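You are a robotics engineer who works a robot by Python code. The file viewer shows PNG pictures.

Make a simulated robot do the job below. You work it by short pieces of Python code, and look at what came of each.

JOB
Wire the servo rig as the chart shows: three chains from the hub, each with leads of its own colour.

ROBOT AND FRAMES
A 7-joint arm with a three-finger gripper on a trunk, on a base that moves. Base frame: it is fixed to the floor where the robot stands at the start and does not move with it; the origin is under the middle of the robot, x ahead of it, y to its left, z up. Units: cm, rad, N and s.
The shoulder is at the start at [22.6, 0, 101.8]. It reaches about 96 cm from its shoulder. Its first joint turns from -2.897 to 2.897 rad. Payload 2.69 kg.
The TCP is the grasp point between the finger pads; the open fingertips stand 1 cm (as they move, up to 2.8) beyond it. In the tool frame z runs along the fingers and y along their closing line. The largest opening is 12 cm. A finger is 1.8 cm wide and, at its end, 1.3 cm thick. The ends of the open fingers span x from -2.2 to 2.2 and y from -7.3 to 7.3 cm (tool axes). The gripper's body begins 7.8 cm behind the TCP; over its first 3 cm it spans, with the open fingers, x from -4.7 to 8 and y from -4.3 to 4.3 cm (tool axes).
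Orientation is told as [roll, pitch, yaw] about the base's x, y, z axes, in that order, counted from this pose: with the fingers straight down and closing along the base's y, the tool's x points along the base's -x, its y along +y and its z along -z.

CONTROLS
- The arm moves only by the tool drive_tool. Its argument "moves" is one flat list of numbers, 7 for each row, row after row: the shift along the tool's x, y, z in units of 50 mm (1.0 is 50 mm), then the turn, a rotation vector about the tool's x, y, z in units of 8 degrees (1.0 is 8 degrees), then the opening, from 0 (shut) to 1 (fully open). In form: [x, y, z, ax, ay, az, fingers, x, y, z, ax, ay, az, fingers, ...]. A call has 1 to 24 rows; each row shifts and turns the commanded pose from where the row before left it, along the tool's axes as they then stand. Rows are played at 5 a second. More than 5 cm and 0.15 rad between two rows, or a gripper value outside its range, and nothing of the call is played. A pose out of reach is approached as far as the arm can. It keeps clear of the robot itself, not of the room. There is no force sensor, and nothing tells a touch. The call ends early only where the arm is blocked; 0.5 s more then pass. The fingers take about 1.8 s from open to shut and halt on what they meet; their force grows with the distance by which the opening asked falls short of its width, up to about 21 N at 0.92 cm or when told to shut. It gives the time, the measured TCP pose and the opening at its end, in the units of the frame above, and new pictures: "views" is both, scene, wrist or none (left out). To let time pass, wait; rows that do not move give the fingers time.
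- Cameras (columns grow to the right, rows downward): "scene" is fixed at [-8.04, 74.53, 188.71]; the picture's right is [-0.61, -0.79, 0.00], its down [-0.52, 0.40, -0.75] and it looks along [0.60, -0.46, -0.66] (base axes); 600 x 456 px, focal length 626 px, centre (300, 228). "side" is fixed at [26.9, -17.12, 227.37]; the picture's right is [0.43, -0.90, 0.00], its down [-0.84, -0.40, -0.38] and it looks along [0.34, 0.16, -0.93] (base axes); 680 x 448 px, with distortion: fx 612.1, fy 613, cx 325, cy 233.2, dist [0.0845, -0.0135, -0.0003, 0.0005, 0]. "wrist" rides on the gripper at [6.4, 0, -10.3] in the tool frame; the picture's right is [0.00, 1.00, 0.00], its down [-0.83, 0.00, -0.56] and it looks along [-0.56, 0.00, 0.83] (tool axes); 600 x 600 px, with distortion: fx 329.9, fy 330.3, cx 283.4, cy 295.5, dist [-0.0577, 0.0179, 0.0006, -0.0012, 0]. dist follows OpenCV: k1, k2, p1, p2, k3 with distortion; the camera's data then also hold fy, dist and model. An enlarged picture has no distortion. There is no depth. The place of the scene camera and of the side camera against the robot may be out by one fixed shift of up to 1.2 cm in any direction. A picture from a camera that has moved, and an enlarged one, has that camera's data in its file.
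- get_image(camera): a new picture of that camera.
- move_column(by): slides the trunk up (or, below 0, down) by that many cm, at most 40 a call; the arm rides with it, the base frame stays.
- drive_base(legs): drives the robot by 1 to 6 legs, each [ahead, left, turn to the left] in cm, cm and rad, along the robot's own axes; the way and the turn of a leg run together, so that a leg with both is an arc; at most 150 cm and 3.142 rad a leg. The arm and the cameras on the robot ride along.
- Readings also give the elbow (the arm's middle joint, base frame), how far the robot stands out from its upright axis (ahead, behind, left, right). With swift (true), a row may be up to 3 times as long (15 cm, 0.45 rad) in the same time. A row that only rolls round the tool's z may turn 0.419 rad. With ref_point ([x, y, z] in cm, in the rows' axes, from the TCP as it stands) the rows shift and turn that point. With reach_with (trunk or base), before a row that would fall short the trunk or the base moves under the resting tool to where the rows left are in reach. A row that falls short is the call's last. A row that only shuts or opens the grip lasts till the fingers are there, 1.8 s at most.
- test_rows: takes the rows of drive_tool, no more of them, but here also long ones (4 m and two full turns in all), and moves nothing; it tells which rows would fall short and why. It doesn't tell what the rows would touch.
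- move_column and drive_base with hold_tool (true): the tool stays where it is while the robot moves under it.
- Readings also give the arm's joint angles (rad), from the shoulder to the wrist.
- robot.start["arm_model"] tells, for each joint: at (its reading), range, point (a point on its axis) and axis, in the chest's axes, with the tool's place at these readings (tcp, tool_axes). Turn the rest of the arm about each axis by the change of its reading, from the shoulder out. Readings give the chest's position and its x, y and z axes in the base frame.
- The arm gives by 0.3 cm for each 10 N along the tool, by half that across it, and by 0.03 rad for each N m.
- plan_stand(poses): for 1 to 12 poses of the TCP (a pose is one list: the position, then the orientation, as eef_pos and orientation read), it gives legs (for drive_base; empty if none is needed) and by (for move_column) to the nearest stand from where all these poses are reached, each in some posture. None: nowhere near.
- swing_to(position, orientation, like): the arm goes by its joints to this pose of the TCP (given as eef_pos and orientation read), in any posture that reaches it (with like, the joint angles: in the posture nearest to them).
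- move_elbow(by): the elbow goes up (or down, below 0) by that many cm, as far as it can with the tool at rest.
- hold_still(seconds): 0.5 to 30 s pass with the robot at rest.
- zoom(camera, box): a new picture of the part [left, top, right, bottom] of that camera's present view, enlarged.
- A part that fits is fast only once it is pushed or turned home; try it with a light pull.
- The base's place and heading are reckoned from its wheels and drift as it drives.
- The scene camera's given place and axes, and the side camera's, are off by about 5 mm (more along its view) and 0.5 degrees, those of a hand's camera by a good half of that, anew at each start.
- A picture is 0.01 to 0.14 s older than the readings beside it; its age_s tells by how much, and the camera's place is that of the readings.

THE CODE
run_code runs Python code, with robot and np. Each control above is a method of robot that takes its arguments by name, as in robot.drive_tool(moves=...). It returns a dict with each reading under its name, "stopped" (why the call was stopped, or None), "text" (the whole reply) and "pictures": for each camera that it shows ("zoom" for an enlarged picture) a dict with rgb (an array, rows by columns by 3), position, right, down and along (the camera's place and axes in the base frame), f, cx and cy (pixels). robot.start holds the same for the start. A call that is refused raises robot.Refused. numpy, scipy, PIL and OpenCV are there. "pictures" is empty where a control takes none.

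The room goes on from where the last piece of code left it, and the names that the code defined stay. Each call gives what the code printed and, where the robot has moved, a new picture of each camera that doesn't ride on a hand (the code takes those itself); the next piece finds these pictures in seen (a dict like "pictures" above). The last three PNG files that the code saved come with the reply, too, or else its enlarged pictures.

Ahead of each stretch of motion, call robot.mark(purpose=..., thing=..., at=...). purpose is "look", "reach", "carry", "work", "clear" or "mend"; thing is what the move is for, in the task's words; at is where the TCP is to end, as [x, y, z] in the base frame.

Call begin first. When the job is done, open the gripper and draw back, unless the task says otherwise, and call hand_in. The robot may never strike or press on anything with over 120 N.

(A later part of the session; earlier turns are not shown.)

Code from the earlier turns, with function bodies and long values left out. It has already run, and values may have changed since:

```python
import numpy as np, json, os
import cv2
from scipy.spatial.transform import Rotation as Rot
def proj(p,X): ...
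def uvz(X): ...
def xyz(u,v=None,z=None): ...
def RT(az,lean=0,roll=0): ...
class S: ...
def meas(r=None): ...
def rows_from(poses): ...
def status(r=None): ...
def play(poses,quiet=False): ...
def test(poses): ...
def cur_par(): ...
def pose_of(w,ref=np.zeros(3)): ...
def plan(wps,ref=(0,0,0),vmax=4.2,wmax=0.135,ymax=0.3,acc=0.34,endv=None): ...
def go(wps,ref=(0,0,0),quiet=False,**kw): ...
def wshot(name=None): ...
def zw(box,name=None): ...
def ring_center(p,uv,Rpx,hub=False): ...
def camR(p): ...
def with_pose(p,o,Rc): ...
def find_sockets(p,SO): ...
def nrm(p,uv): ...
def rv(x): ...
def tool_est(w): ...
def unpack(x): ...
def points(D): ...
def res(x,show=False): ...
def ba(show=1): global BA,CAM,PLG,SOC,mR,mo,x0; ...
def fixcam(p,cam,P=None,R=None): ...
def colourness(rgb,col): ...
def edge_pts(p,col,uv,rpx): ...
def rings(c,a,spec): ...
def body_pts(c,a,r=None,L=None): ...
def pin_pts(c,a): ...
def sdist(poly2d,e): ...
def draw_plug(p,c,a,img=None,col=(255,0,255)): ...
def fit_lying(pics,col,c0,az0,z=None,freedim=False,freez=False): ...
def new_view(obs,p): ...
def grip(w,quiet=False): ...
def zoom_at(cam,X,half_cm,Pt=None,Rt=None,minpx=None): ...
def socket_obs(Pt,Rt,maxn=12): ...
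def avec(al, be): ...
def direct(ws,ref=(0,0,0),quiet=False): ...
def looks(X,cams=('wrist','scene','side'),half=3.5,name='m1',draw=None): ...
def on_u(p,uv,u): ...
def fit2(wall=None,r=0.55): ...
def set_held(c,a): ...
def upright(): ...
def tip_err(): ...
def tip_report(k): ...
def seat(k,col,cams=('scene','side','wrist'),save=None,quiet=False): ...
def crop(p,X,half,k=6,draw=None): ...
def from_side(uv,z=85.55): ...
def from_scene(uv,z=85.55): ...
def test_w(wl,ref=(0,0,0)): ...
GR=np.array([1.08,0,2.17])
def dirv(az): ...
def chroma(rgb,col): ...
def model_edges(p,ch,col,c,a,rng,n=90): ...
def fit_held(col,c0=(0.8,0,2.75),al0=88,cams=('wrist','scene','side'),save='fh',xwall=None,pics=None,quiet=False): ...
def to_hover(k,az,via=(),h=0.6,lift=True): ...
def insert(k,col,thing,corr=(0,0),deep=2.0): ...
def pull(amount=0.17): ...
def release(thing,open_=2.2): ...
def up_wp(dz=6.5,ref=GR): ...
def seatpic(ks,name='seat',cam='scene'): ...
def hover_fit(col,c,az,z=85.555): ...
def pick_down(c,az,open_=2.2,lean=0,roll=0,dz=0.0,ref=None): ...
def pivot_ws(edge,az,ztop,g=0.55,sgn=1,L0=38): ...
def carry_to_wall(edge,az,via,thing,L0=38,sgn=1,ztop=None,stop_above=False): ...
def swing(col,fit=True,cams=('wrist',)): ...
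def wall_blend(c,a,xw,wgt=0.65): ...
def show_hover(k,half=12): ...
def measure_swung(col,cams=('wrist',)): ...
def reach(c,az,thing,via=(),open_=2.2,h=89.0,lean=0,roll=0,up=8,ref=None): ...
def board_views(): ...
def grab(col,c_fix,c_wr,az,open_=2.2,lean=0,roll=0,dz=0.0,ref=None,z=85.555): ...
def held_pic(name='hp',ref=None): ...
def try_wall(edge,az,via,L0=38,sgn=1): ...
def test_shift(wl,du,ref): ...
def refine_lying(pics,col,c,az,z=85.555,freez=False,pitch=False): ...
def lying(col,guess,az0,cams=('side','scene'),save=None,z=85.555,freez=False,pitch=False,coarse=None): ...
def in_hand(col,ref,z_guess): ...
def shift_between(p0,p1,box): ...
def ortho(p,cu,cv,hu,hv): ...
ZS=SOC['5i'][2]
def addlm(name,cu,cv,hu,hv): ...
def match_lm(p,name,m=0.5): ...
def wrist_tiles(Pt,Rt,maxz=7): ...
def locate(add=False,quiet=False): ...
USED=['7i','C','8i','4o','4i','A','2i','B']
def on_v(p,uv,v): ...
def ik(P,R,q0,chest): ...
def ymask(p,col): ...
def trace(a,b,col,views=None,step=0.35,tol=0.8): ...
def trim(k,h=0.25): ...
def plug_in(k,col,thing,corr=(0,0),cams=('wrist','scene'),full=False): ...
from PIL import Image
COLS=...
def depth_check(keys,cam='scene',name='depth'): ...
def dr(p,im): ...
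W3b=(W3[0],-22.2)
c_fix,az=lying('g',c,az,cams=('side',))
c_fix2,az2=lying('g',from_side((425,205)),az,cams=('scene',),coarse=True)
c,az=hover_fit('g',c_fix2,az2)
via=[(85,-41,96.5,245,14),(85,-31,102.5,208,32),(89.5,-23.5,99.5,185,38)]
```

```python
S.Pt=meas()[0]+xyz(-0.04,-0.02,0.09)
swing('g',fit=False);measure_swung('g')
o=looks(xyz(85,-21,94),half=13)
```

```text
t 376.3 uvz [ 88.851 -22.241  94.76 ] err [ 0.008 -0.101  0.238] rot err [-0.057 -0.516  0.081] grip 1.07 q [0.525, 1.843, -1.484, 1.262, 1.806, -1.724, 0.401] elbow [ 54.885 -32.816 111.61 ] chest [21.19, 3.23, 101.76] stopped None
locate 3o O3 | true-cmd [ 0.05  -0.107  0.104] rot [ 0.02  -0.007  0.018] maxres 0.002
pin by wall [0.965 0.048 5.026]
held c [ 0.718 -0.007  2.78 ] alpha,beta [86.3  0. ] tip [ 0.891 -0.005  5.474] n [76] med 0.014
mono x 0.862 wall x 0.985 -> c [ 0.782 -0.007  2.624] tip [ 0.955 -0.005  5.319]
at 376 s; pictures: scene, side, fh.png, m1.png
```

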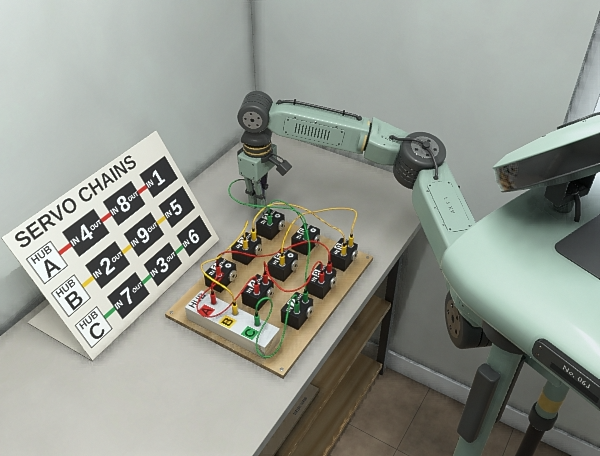

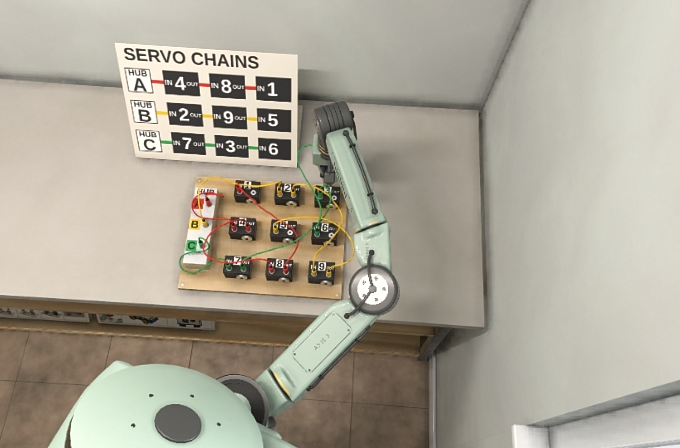

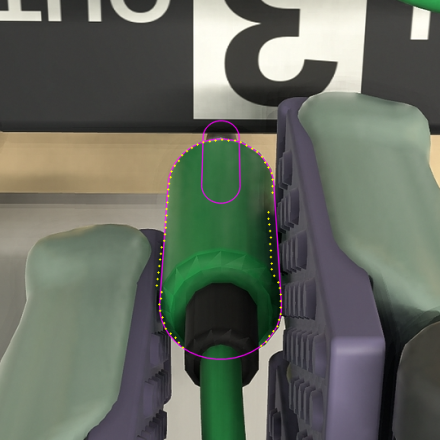

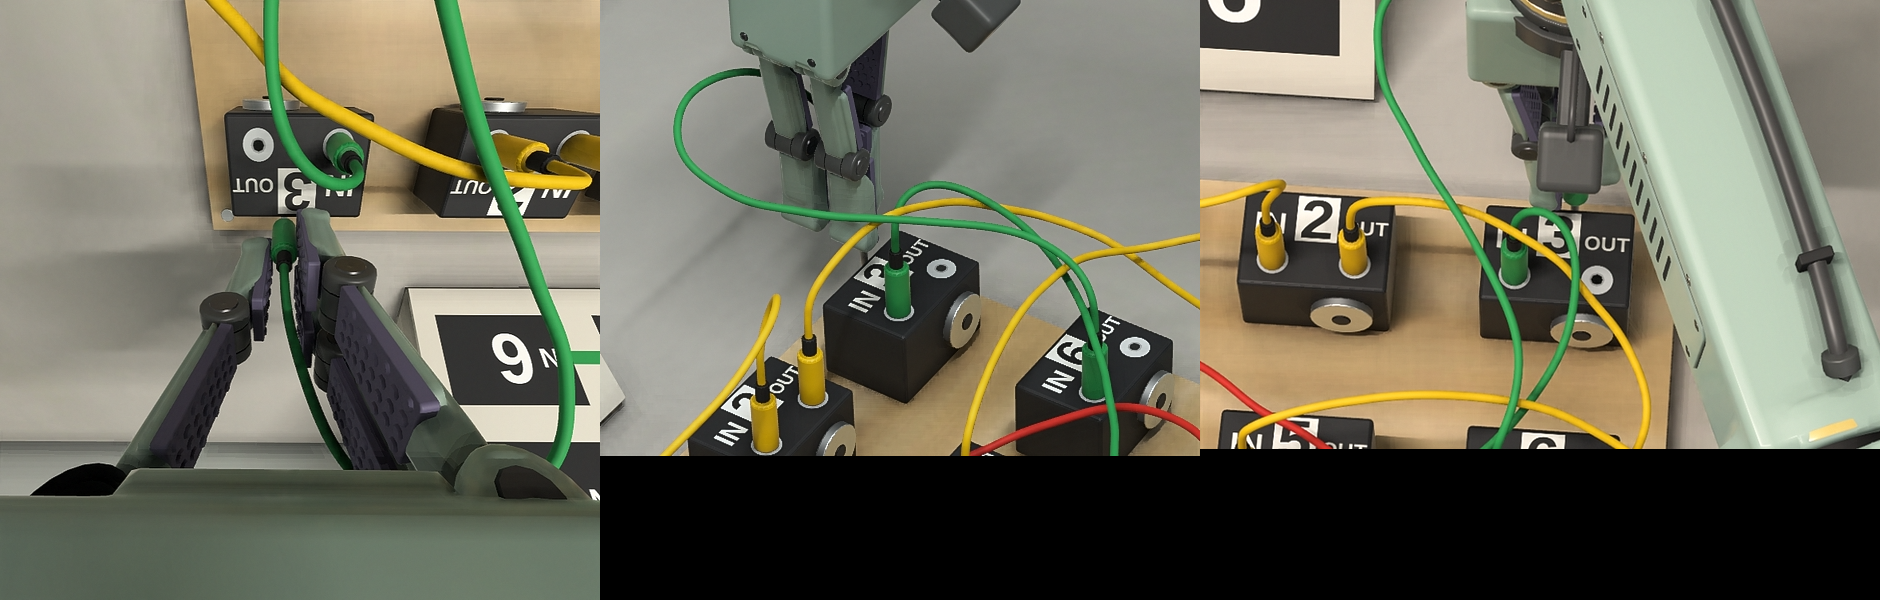

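```python
robot.mark(purpose='carry',thing='green lead, second plug to servo 3 OUT',at=list(SOC['3o']+[0,0,6]))
to_hover('3o',128,via=[(86.7,-23.4,ZS+1.1,152)],h=0.4)
c,a=fit_held('g',S.c,87,cams=('wrist','scene'));show_hover('3o')
```

```text
rows 10
t 378.8 uvz [ 84.792 -23.989  96.13 ] err [-0.119 -0.136  0.081] rot err [-0.417  0.059  0.165] grip 1.07 q [0.677, 1.932, -1.501, 1.464, 1.862, -1.653, 1.354] elbow [ 50.497 -35.616 114.85 ] chest [21.15, 3.22, 101.85] stopped None
locate  | true-cmd [ 0.    0.   -0.08] rot [0. 0. 0.] maxres None
tip - socket [0.  0.  0.4] axis [ 0.  0. -1.]
held c [ 1.041 -0.085  2.01 ] alpha,beta [93.5 -4.4] tip [ 0.875 -0.292  4.697] n [50, 69] med 0.046
at 379 s; pictures: scene, side, fh.png, m1.png
```

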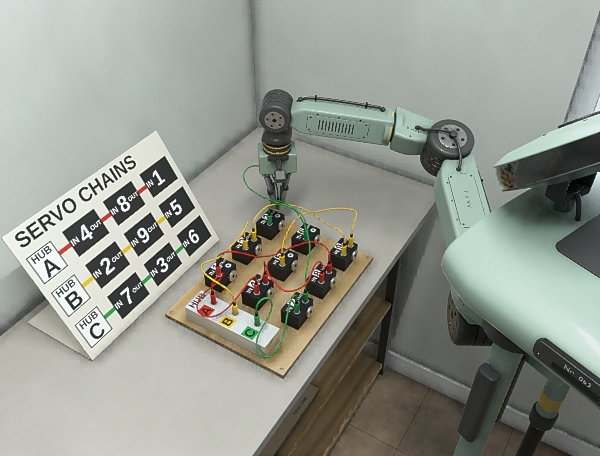

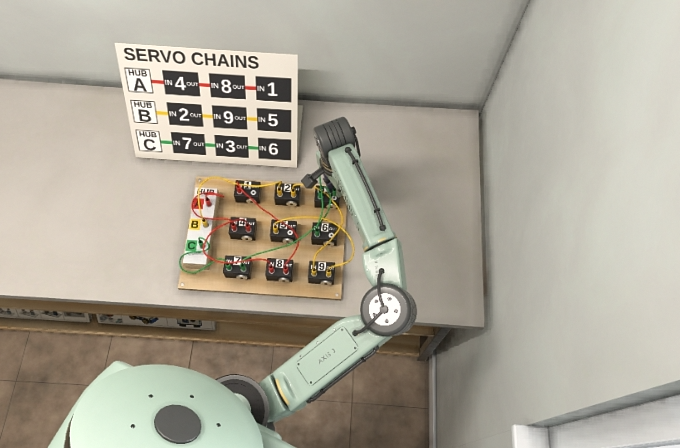

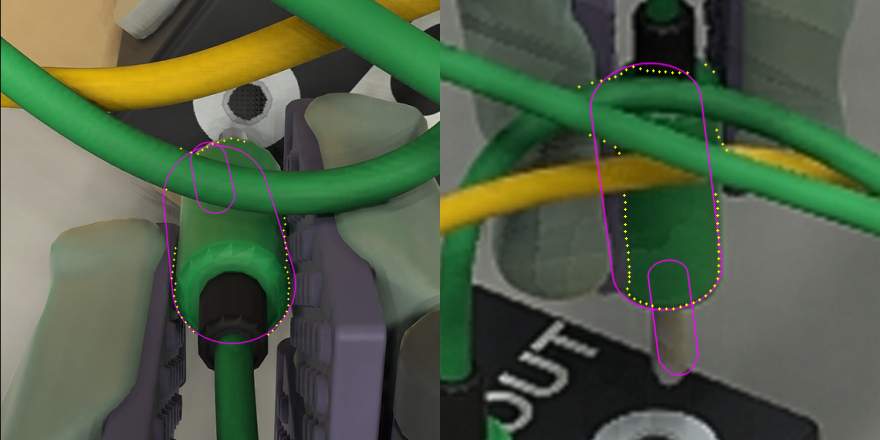

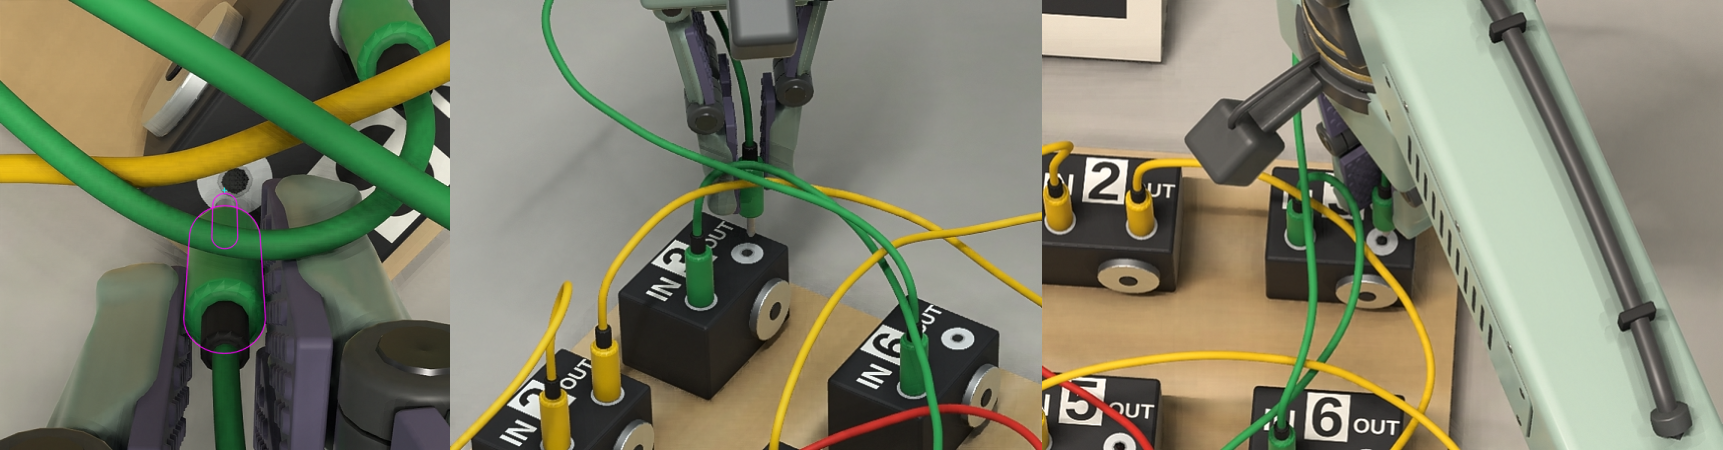

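```python
Pm,Rm=meas()[:2]
S.Pt=Pm+xyz(-0.04,-0.02,0.09);S.Rt=Rm;tip_report('3o')
X=SOC['3o']+[0,0,0.7];PP={};ims=[]
for cam in ('wrist','scene','side'):
    p=fixcam(zoom_at(cam,X,2,S.Pt,S.Rt),cam,S.Pt,S.Rt);PP[cam]=p
    s=p['f']/((X-p['position'])@p['along'])
    def dr(q,im):
        im=draw_plug(q,S.Pt+S.Rt@S.c,S.Rt@S.a,im)
        th=np.linspace(0,2*np.pi,40);ring=SOC['3o']+0.7*np.c_[np.cos(th),np.sin(th),0*th]
        cv2.polylines(im,[np.round(proj(q,ring)).astype(np.int32)],True,(0,255,255),1)
        cv2.drawMarker(im,tuple(np.round(proj(q,SOC['3o'])).astype(int)),(0,255,255),cv2.MARKER_CROSS,9);return im
    im=crop(p,X,1.6,180/s,dr);ims.append(cv2.resize(im,(576,576),interpolation=cv2.INTER_AREA))
Image.fromarray(np.concatenate(ims,1)).save('m1.png')
```

```text
tip - socket [-0.13  -0.126  0.652] axis [ 0.005  0.006 -1.   ]
at 379 s; pictures: m1.png
```

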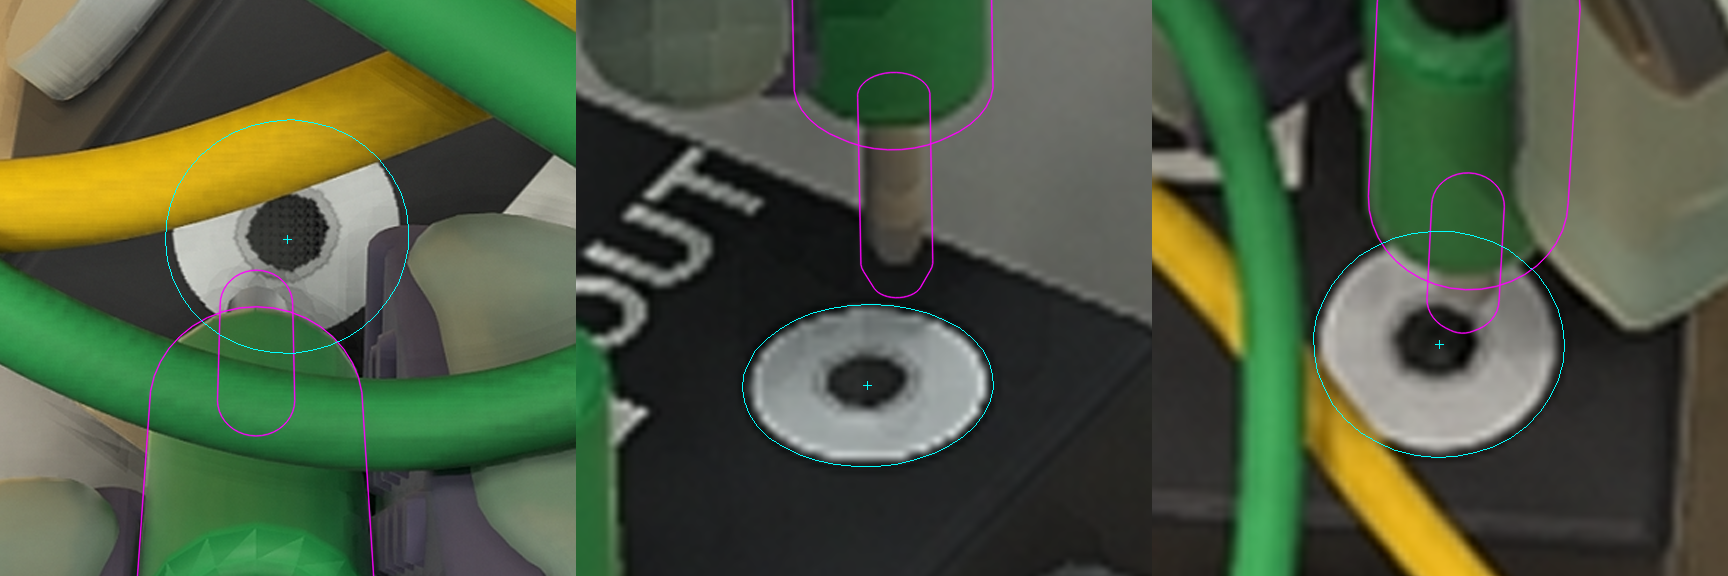

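```python
def by_arm(dz=0.17):
    Pm,Rm=meas()[:2];S.Pt=Pm+xyz(-0.04,-0.02,dz);S.Rt=Rm
def three(k):
    X=SOC[k]+[0,0,0.7];ims=[]
    for cam in ('wrist','scene','side'):
        p=fixcam(zoom_at(cam,X,2,S.Pt,S.Rt),cam,S.Pt,S.Rt)
        s=p['f']/((X-p['position'])@p['along'])
        def dr(q,im):
            im=draw_plug(q,S.Pt+S.Rt@S.c,S.Rt@S.a,im)
            cv2.drawMarker(im,tuple(np.round(proj(q,SOC[k])).astype(int)),(0,255,255),cv2.MARKER_CROSS,9);return im
        ims.append(cv2.resize(crop(p,X,1.6,180/s,dr),(500,500),interpolation=cv2.INTER_AREA))
    Image.fromarray(np.concatenate(ims,1)).save('m1.png')
by_arm();set_held(S.c-S.a*0.07,S.a)
lean,roll=upright();e=tip_err();s=uvz(SOC['3o'])-e*[0.7,0.7,1]
robot.mark(purpose='work',thing='green lead, second plug into servo 3 OUT',at=list(SOC['3o']+[0,0,4]))
direct([[s[0],s[1],s[2]+0.3,S.par[3],lean,roll,0]],S.tip)
by_arm();tip_report('3o');three('3o')
```

```text
t 379.5 uvz [ 84.881 -23.981  95.72 ] err [-0.151 -0.246  0.173] rot err [-0.205  0.014  0.594] grip 1.07 q [0.667, 1.927, -1.51, 1.461, 1.857, -1.655, 1.365] elbow [ 50.497 -35.059 114.81 ] chest [21.14, 3.21, 101.85] stopped None
tip - socket [-0.077 -0.159  0.391] axis [-0.002 -0.003 -1.   ]
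at 379 s; pictures: scene, side, m1.png
```

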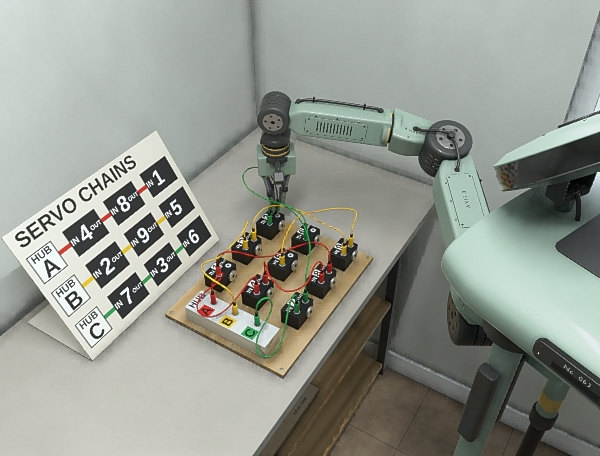

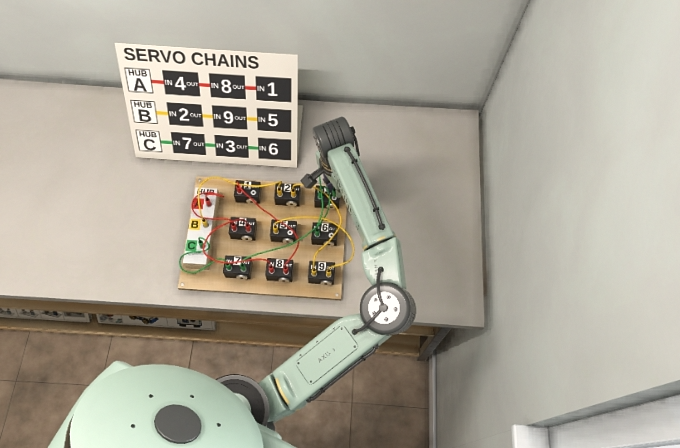

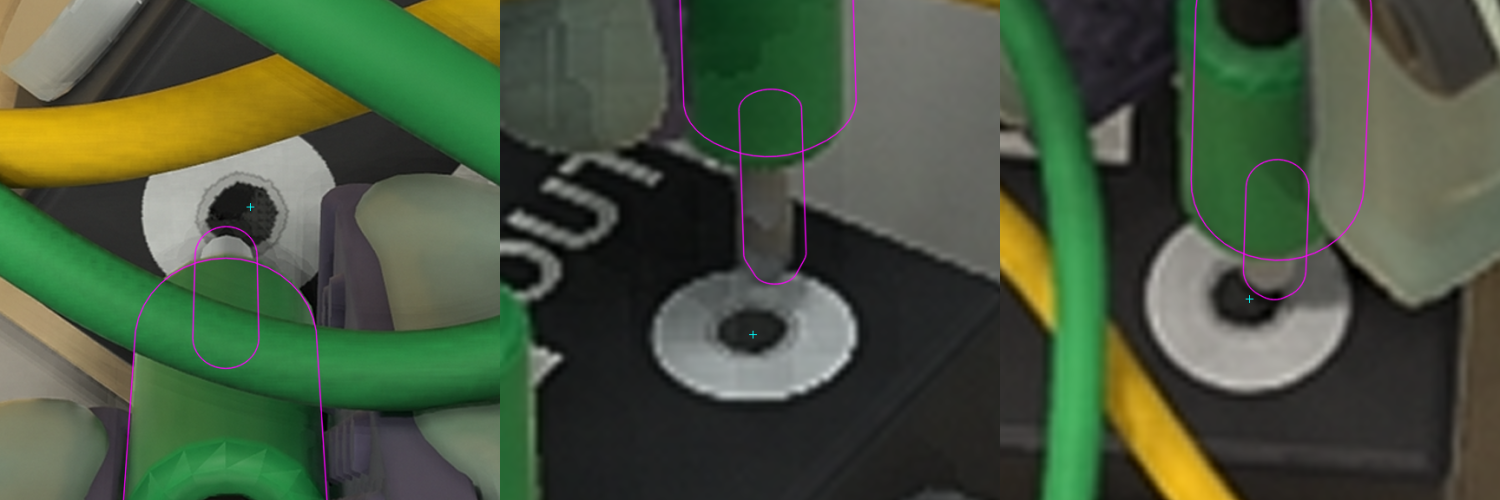

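```python
s2=s+[0.05,0.08,-0.05];az=S.par[3]
direct([[s2[0],s2[1],s2[2]+h,az,lean,roll,0] for h in (0.15,-0.25,-0.8,-1.45,-2.0)],S.tip)
by_arm();tip_report('3o')
depth_check(['3o','3i'])
three('3o')
```

```text
t 380.8 uvz [ 84.893 -23.867  93.98 ] err [-0.189 -0.213  0.783] rot err [-0.27  -0.044  0.48 ] grip 1.07 q [0.668, 1.899, -1.522, 1.484, 1.827, -1.634, 1.379] elbow [ 50.65  -35.579 113.72 ] chest [21.21, 3.05, 101.88] stopped None
tip - socket [-0.059 -0.047 -1.35 ] axis [-0.001 -0.003 -1.   ]
{'3o': (np.float64(0.12), 40), '3i': (np.float64(0.14), 41)}
at 381 s; pictures: scene, side, depth.png, m1.png
```

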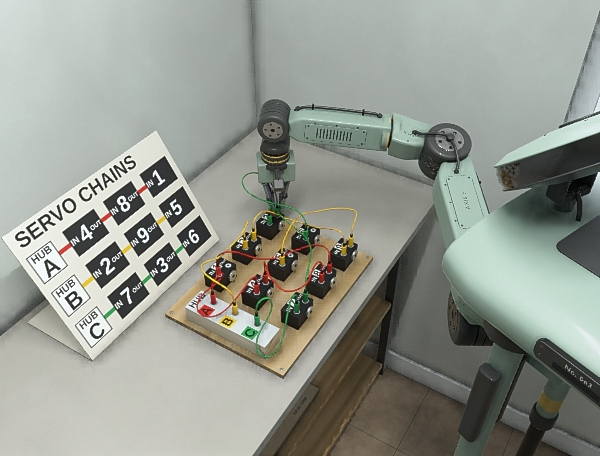

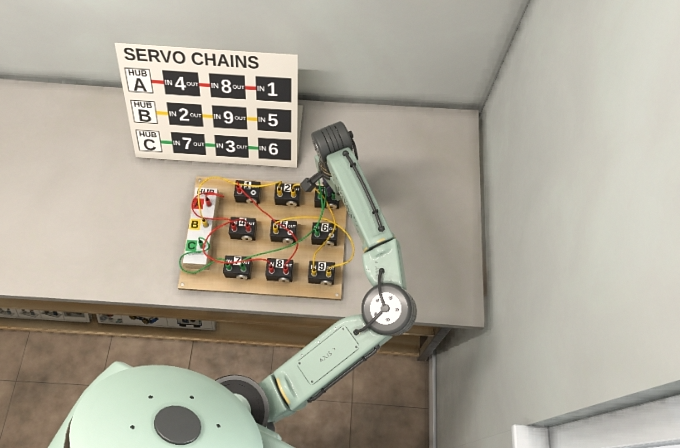

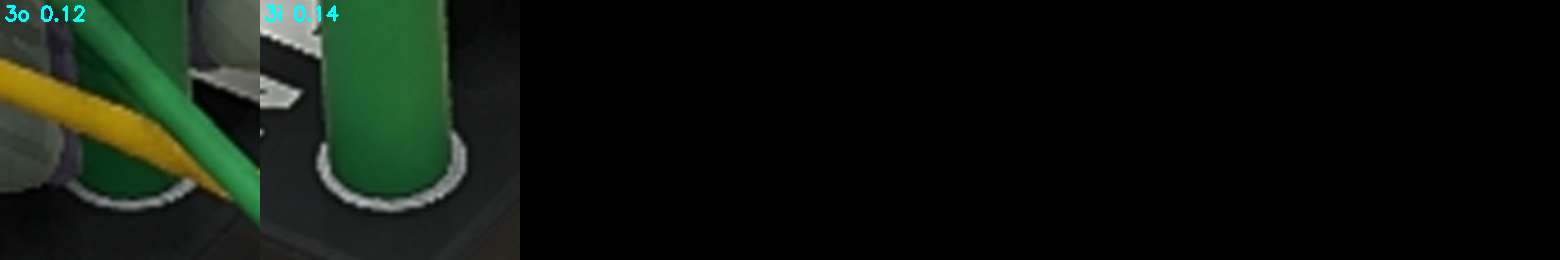

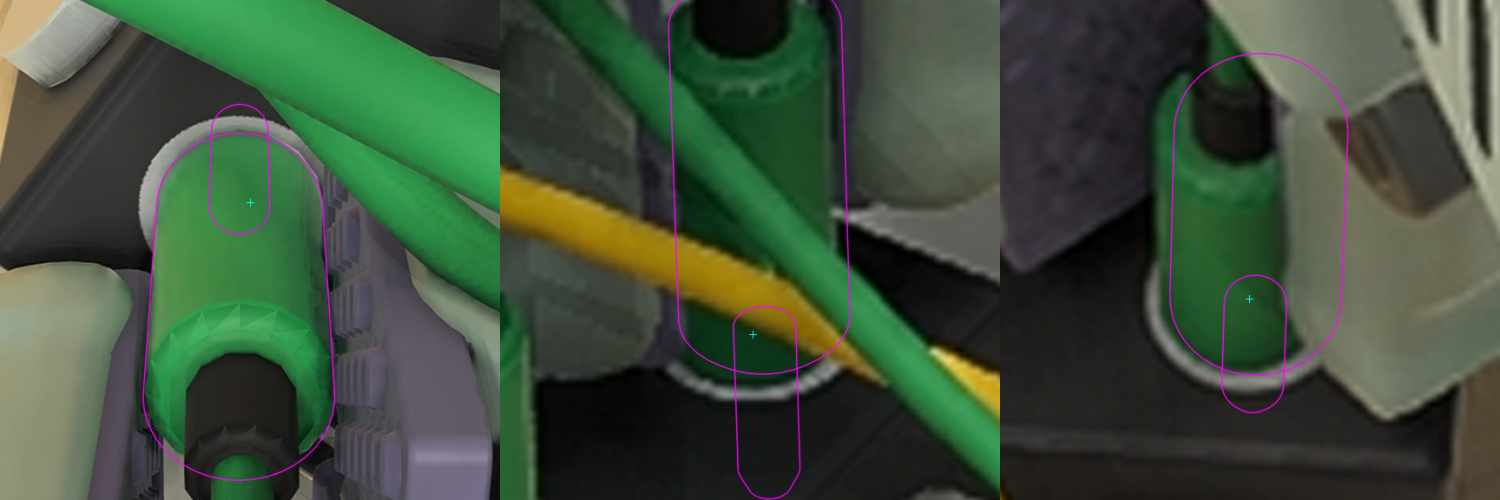

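```python
direct([[s2[0],s2[1],s2[2]+h,az,lean,roll,0] for h in (-1.39,-1.14)],S.tip)
by_arm()
depth_check(['3o','3i'])
o=looks(xyz(84,-22,96),half=14)
```

```text
t 381.5 uvz [ 84.937 -23.863  93.97 ] err [-0.145 -0.209 -0.087] rot err [0.112 0.241 0.192] grip 1.07 q [0.663, 1.899, -1.522, 1.475, 1.831, -1.646, 1.37] elbow [ 50.799 -35.304 113.59 ] chest [21.18, 3.24, 101.72] stopped None
{'3o': (np.float64(0.125), 40), '3i': (np.float64(0.135), 41)}
at 382 s; pictures: scene, side, depth.png, m1.png
```

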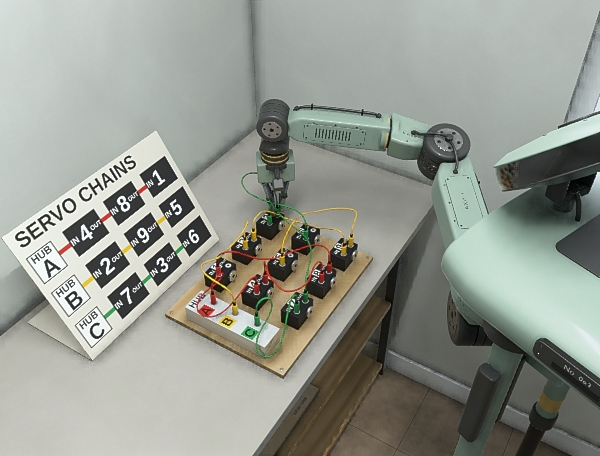

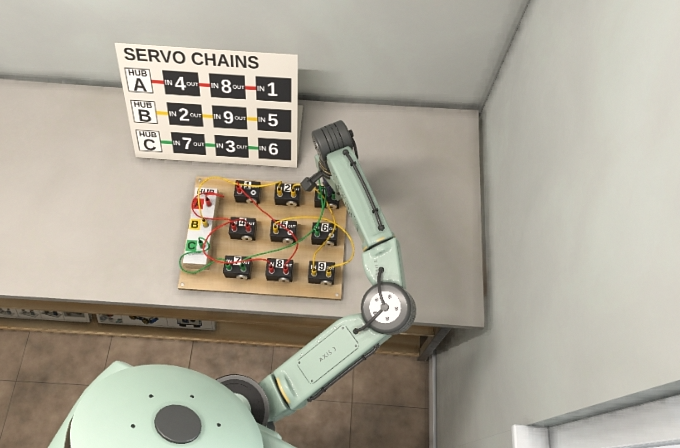

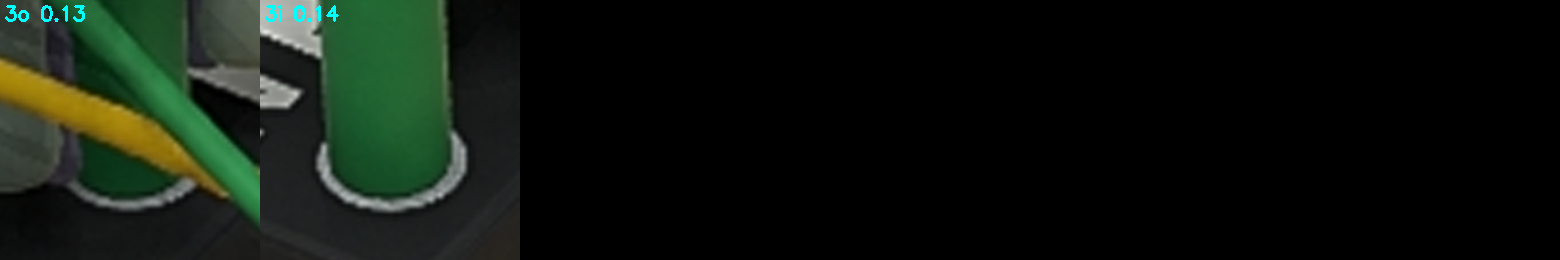

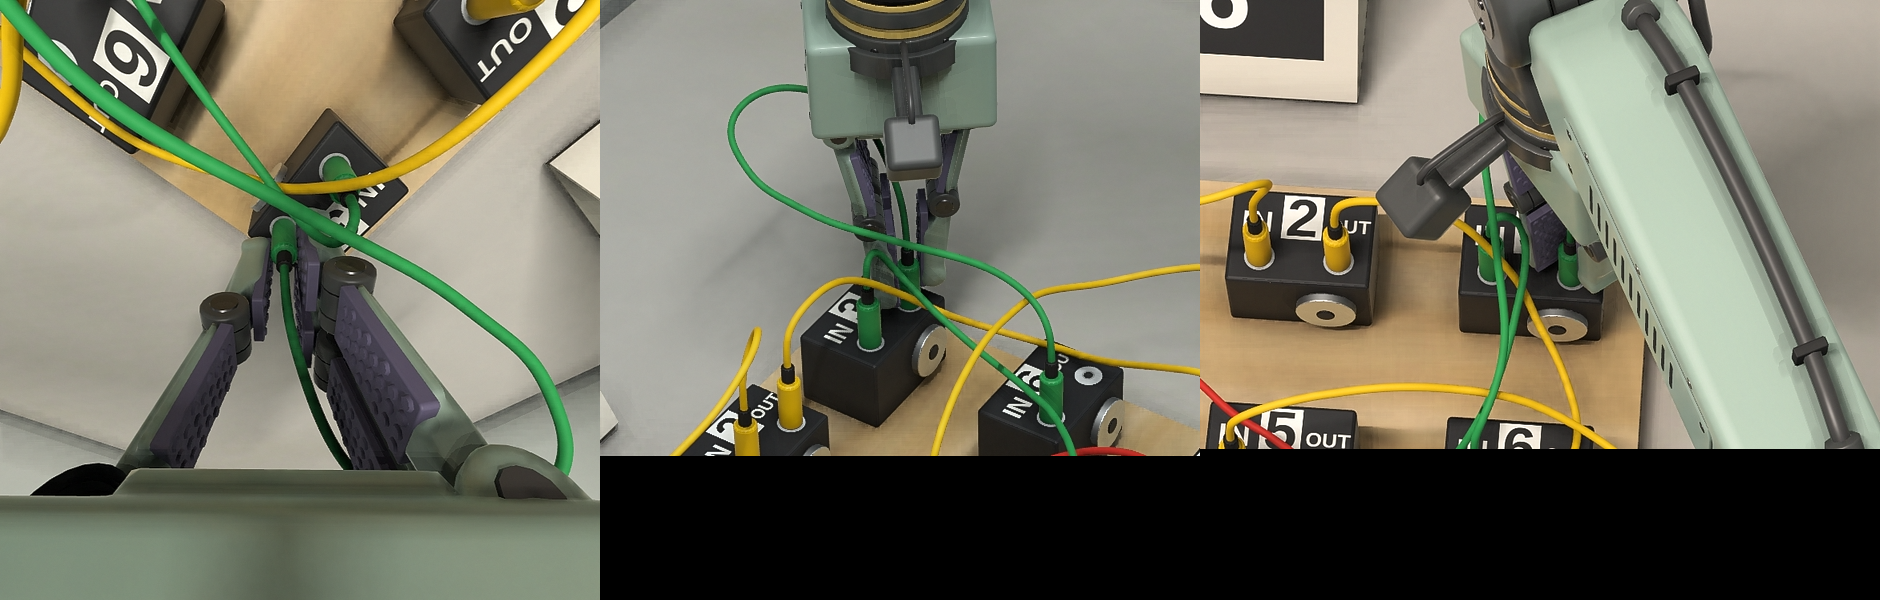

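```python
USED.append('3o')
wps=[up_wp(12)[:6]+[2.2],[80,-29,109,138,10,0,4.5],[66,-38,111,150,18,0,12]]
print(test_w(wps,GR))
robot.mark(purpose='clear',thing='green lead, second plug in servo 3 OUT; hand clear of the rig',at=list(pose_of(np.array(wps[-1],float),GR)[0]))
grip(2.2,True)
go(wps,GR,wmax=0.148,vmax=4.6)
by_arm()
depth_check(list(COLS))
o=looks(xyz(75,-9,93),cams=('scene','side'),half=22)
```

```text
('every row is in reach', [0, 1, 2])
rows 12
t 385.1 uvz [ 66.103 -38.387 113.55 ] err [-0.206 -0.209  0.152] rot err [-0.393 -0.508  0.369] grip 11.96 q [1.316, 1.953, -0.948, 1.719, 1.869, -1.838, 0.74] elbow [ 29.611 -41.217 116.86 ] chest [21.18, 3.19, 101.58] stopped None
{'A': (np.float64(0.45), 48), '4i': (np.float64(0.155), 47), '4o': (np.float64(0.165), 46), '8i': (np.float64(0.145), 46), '8o': (np.float64(0.145), 45), '1i': (np.float64(0.15), 45), 'B': (np.float64(0.455), 49), '2i': (np.float64(0.145), 43), '2o': (np.float64(0.15), 42), '9i': (np.float64(0.14), 44), '9o': (np.float64(0.14), 43), '5i': (np.float64(0.165), 45), 'C': (np.float64(0.45), 50), '7i': (np.float64(0.145), 49), '7o': (np.float64(0.14), 48), '3i': (np.float64(0.135), 41), '3o': (np.float64(0.38), 40), '6i': (np.float64(0.145), 42)}
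at 385 s; pictures: scene, side, depth.png, m1.png
```

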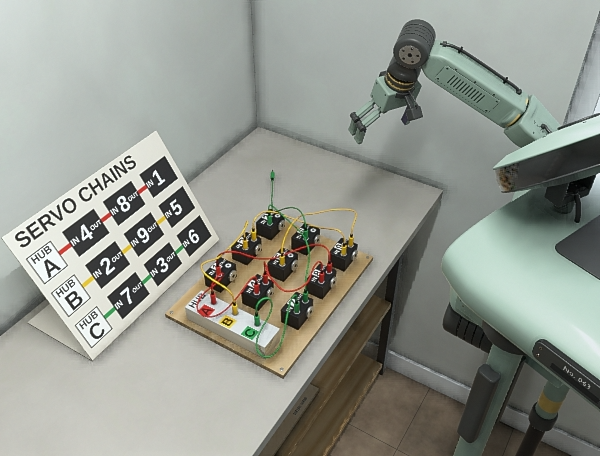

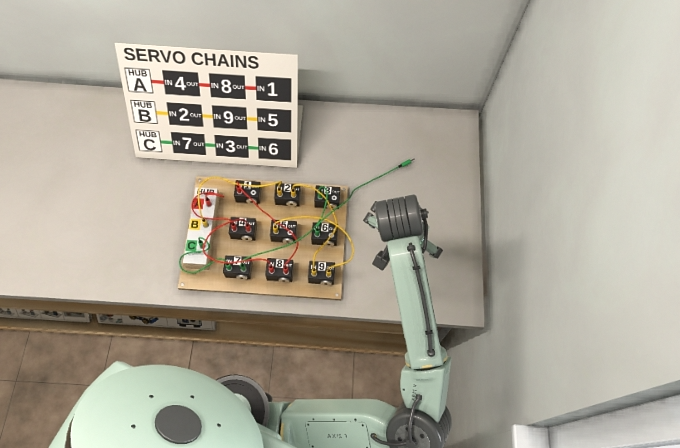

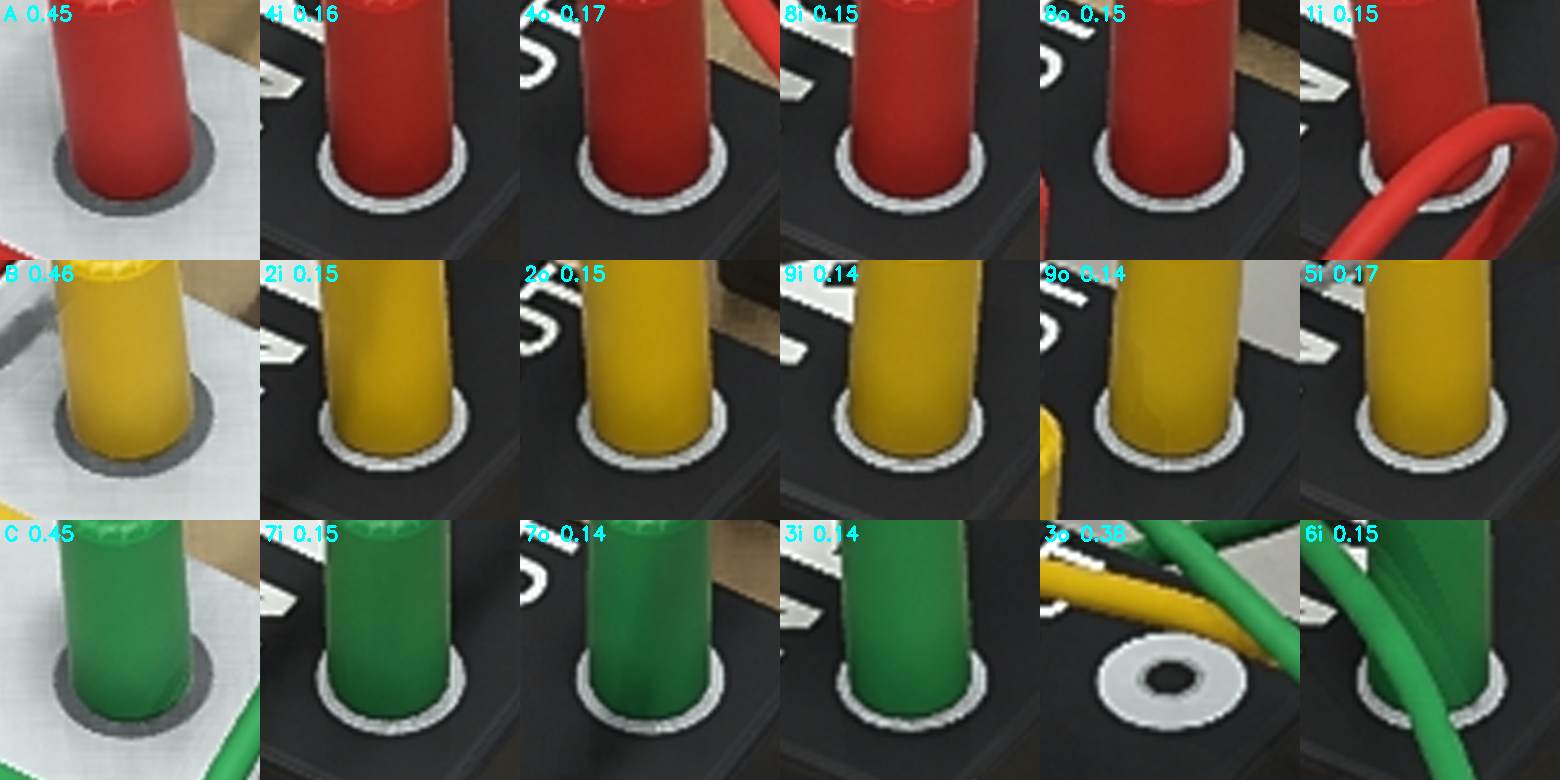

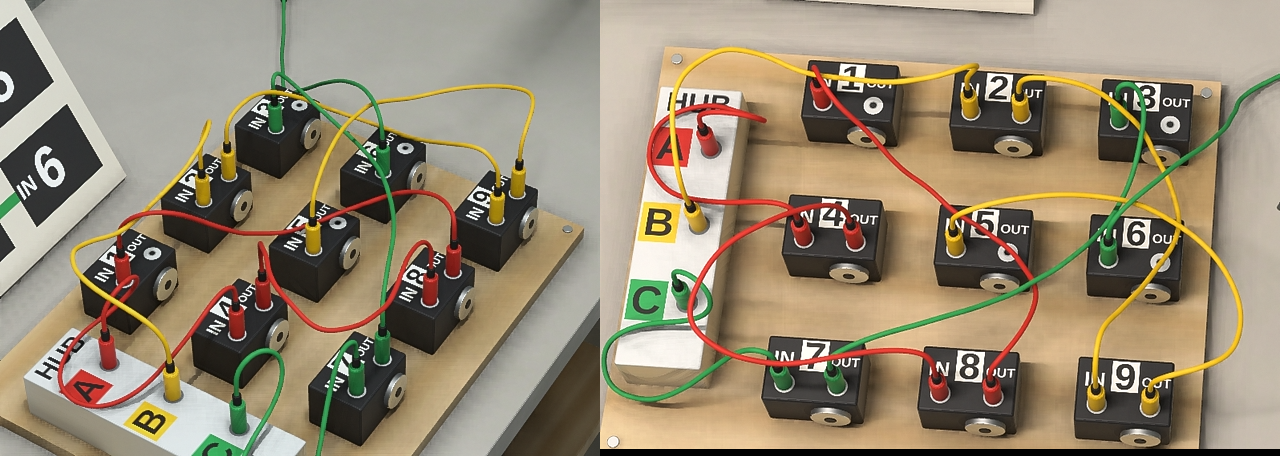

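```python
USED.remove('3o')
c_fix,az=lying('g',from_side((406,163)),300,cams=('side','scene'),save='ly');cu=uvz(c_fix);print(cu,az)
for r_ in (0,-4,4):
    print(r_,test_w([[cu[0]-8,cu[1],100,240,0,0,2.2],[cu[0],cu[1],89,az,0,r_,2.2],[cu[0],cu[1],85.55,az,0,r_,2.2]],GR))
print(S.last['text'])
board_views()
qY=trace('2o','9i','y');qY3=trace('5i','9o','y');qG=trace('3i','7o','g');q=trace('6i',cu-2.2*np.r_[dirv(az),0],'g')
```

```text
plug [ 98.041 -41.392  85.555] az 302.4 pitch 0.0 n [90, 80] med 0.017
[ 98.041 -41.392  85.555] 302.35311660764376
0 ('would fall short: row 3, 4, 5 (row 3: the arm is stretched; short by 5.8 cm and 0.471 rad; no clear posture reaches the last pose from here; it does with the base 10.0 cm ahead and 0.0 to the left; it does with the tool turned by [0.07, -0.524, 0.0] rad about the base axes; with reach_with the robot looks for a place from which ', [0, 0, 1, 1, 2])
-4 ('would fall short: row 3, 4, 5 (row 3: the arm is stretched; short by 6.3 cm and 0.524 rad; no clear posture reaches the last pose from here; it does with the base 10.0 cm ahead and 0.0 to the left; it does with the tool turned by [0.07, -0.524, 0.017] rad about the base axes; with reach_with the robot looks for a place from whic', [0, 0, 1, 1, 2])
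4 ('would fall short: row 3, 4, 5 (row 3: the arm is stretched; short by 2.5 cm and 0.209 rad; no clear posture reaches the last pose from here; it does with the base 10.0 cm ahead and 0.0 to the left; it does with the tool turned by [0.07, -0.524, -0.035] rad about the base axes; with reach_with the robot looks for a place from whi', [0, 0, 1, 1, 2])
t: 385.1
eef_pos: [75.48, -12.08, 113.55]
orientation: [0.009, -0.323, -0.163]
grip_width: 11.96
joint angles: [1.316, 1.953, -0.948, 1.719, 1.869, -1.838, 0.74]
elbow: [42.44, -27.83, 116.86]
joints allow a turn about the tool's z of: [0.698, -3.665]
trunk travel left (down, up): [-59.4, 1.9]
robot x, y, heading: [8.61, 3.15, 0.0]
stands out: [70.5, 30.6, 30.6, 37.9]
chest position: [21.18, 3.19, 101.58]
chest axes: [[1.0, -0.0008, 0.0001], [0.0008, 1.0, 0.0001], [-0.0001, -0.0001, 1.0]]
2o 9i len 33.6 (84.6,-13.5,94.0) (85.0,-15.3,95.2) (84.4,-17.6,95.6) (84.0,-19.6,94.4) (82.9,-21.3,93.2) (81.4,-22.7,91.9) (79.6,-23.8,91.0) (77.3,-24.2,90.7) (75.0,-23.9,91.0) (73.1,-23.0,92.1) (71.3,-22.1,93.4) (69.6,-21.2,94.7) (67.7,-20.3,96.0) (65.6,-20.1,96.0) (64.5,-20.1,94.0)
5i 9o len 33.9 (74.6,-10.0,94.0) (75.1,-11.4,95.7) (75.8,-13.7,95.8) (76.3,-16.0,95.8) (76.6,-18.4,95.8) (76.6,-20.8,95.4) (76.2,-23.0,94.6) (75.3,-25.1,93.9) (73.5,-26.7,94.0) (71.5,-28.0,94.6) (69.3,-28.7,95.1) (67.1,-28.3,96.0) (65.4,-26.8,96.6) (64.8,-24.7,95.8) (64.4,-23.2,94.0)
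3i 7o len 34.4 (84.6,-20.0,93.8) (83.6,-21.4,94.3) (81.4,-21.7,95.0) (79.4,-21.4,96.4) (77.1,-21.2,96.8) (75.1,-20.1,95.9) (73.7,-18.6,94.5) (72.4,-16.8,93.5) (70.9,-14.9,93.8) (69.5,-13.1,94.5) (68.3,-11.1,95.2) (67.2,-9.1,96.0) (66.2,-6.8,96.2) (65.3,-4.7,95.8) (64.5,-3.5,94.0)
6i [ 96.864 -39.534  85.555] len 32.9 (74.7,-19.9,94.0) (75.9,-21.0,95.6) (77.7,-22.5,95.4) (79.4,-23.7,94.4) (81.0,-24.9,93.2) (82.6,-25.9,91.9) (84.2,-26.8,90.4) (85.9,-27.4,88.8) (87.7,-27.9,87.5) (89.5,-29.1,86.7) (91.0,-30.6,85.7) (92.4,-32.5,85.3) (93.7,-34.4,85.2) (94.9,-36.4,85.3) (96.4,-38.1,85.7)
at 385 s; pictures: scene, side, ly.png
```

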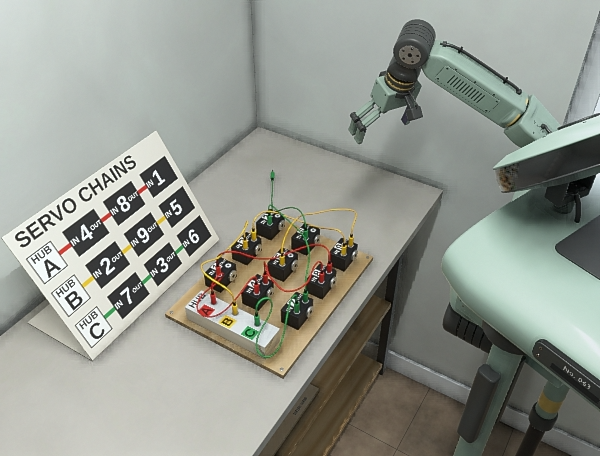

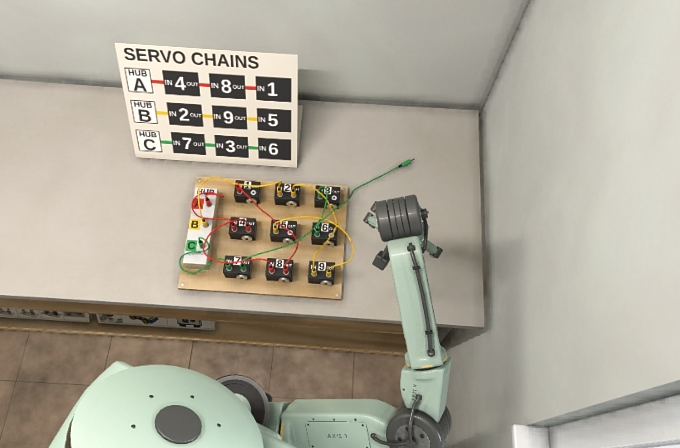

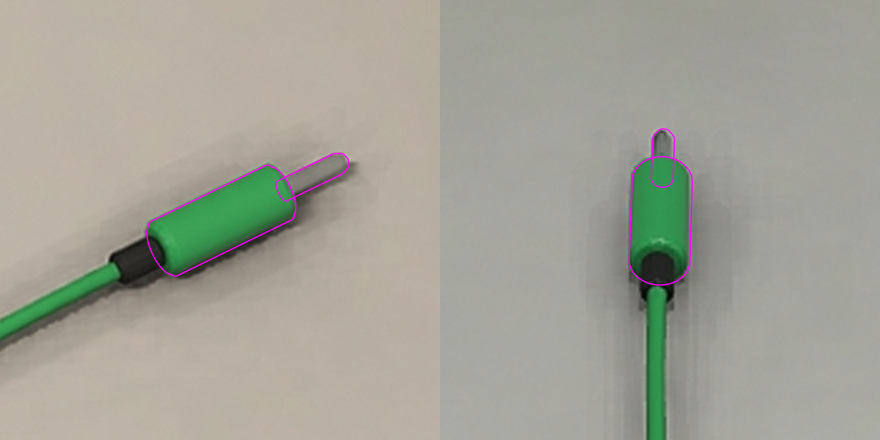

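```python
robot.mark(purpose='mend',thing='green lead, second plug: pick it up again for servo 3 OUT',at=list(c_fix+[0,0,2.2]))
r0=S.last;p0=np.array(r0['robot x, y, heading'])
r=robot.drive_base(legs=[[7,0,0]]);print(r['text'])
p1=np.array(r['robot x, y, heading'])
Rz=Rot.from_euler('z',p1[2]-p0[2]).as_matrix()
Pm0,Rm0=meas(r0);Pm1,Rm1=meas(r)
print('moved',Pm1-Pm0,p1-p0,np.degrees(Rot.from_matrix(Rm0.T@Rm1).as_rotvec()))
S.P=np.r_[p1[:2],0]+Rz@(S.P-np.r_[p0[:2],0]);S.R=Rz@S.R;S.last=r
S.par[:3]=uvz(S.P);S.par[3]+=np.degrees(p1[2]-p0[2]);status()
print(test_w([[cu[0]-8,cu[1],100,240,0,0,2.2],[cu[0],cu[1],89,az,0,0,2.2],[cu[0],cu[1],85.55,az,0,0,2.2],[cu[0]+1,cu[1]-0.5,85.55,az,0,0,2.2]],GR))
```

```text
t: 386.4
eef_pos: [82.18, -12.07, 113.53]
orientation: [0.008, -0.319, -0.165]
grip_width: 11.96
joint angles: [1.314, 1.955, -0.948, 1.717, 1.869, -1.84, 0.742]
elbow: [48.78, -27.61, 116.73]
trunk travel left (down, up): [-59.3, 2.0]
robot x, y, heading: [15.06, 3.06, 0.002]
stands out: [70.5, 30.6, 30.6, 37.9]
chest position: [27.87, 3.12, 101.54]
chest axes: [[1.0, -0.0012, -0.0003], [0.0012, 1.0, 0.0], [0.0003, 0.0, 1.0]]
moved [ 6.7   0.01 -0.02] [ 6.45  -0.09   0.002] [0.093 0.228 0.111]
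t 386.4 uvz [ 72.359 -40.784 113.53 ] err [-0.013 -0.32   0.132] rot err [-0.265 -0.28   0.588] grip 11.96 q [1.314, 1.955, -0.948, 1.717, 1.869, -1.84, 0.742] elbow [ 35.606 -43.29  116.73 ] chest [27.87, 3.12, 101.54] stopped None
('every row is in reach', [0, 0, 1, 1, 2, 3])
at 386 s; pictures: scene, side
```

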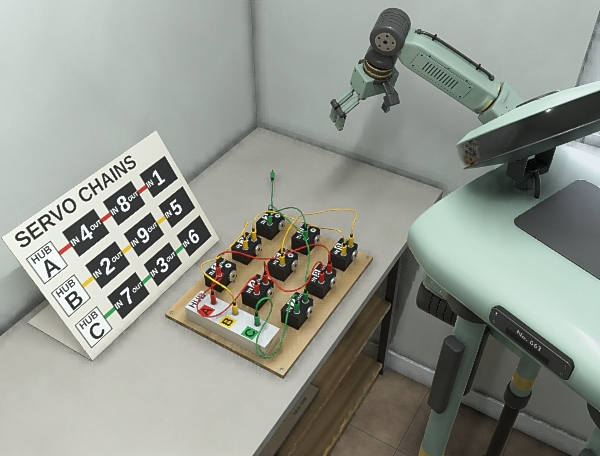

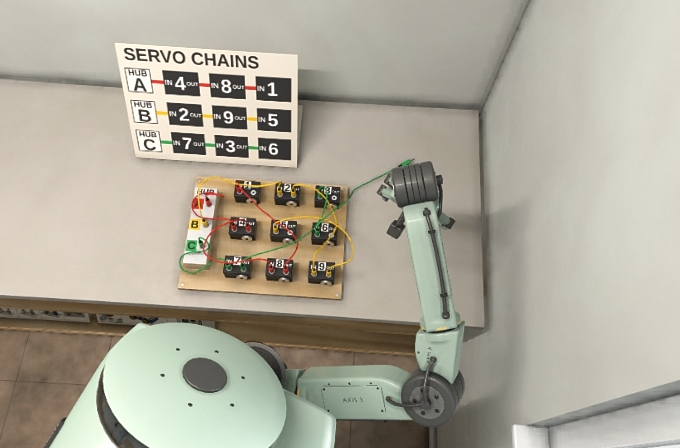

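```python
wps=[[84,-41,106,205,8,0,6],[95,-41.2,96,275,1,0,2.6],[cu[0],cu[1],89,az,0,0,2.2]]
print(test_w(wps,GR))
go(wps,GR,wmax=0.148,vmax=4.6)
locate()
c,az1=lying('g',c_fix,az,('wrist',),save='hv',coarse=True)
print('wrist - fixed',uvz(c-c_fix),round(az1-az,1))
```

```text
('every row is in reach', [0, 1, 1, 2])
rows 21
t 391.0 uvz [ 97.601 -41.017  91.4  ] err [ 0.137 -0.537  0.23 ] rot err [ 0.287 -0.113  0.452] grip 2.29 q [0.473, 1.71, -1.391, 0.754, 1.541, -1.792, -2.206] elbow [ 62.647 -34.978 107.04 ] chest [27.92, 3.2, 101.47] stopped None
locate  | true-cmd [ 0.    0.   -0.08] rot [0. 0. 0.] maxres None
plug [ 97.999 -40.979  85.555] az 304.5 pitch 0.0 n [85] med 0.028
wrist - fixed [-0.042  0.413  0.   ] 2.1
at 391 s; pictures: scene, side, hv.png
```

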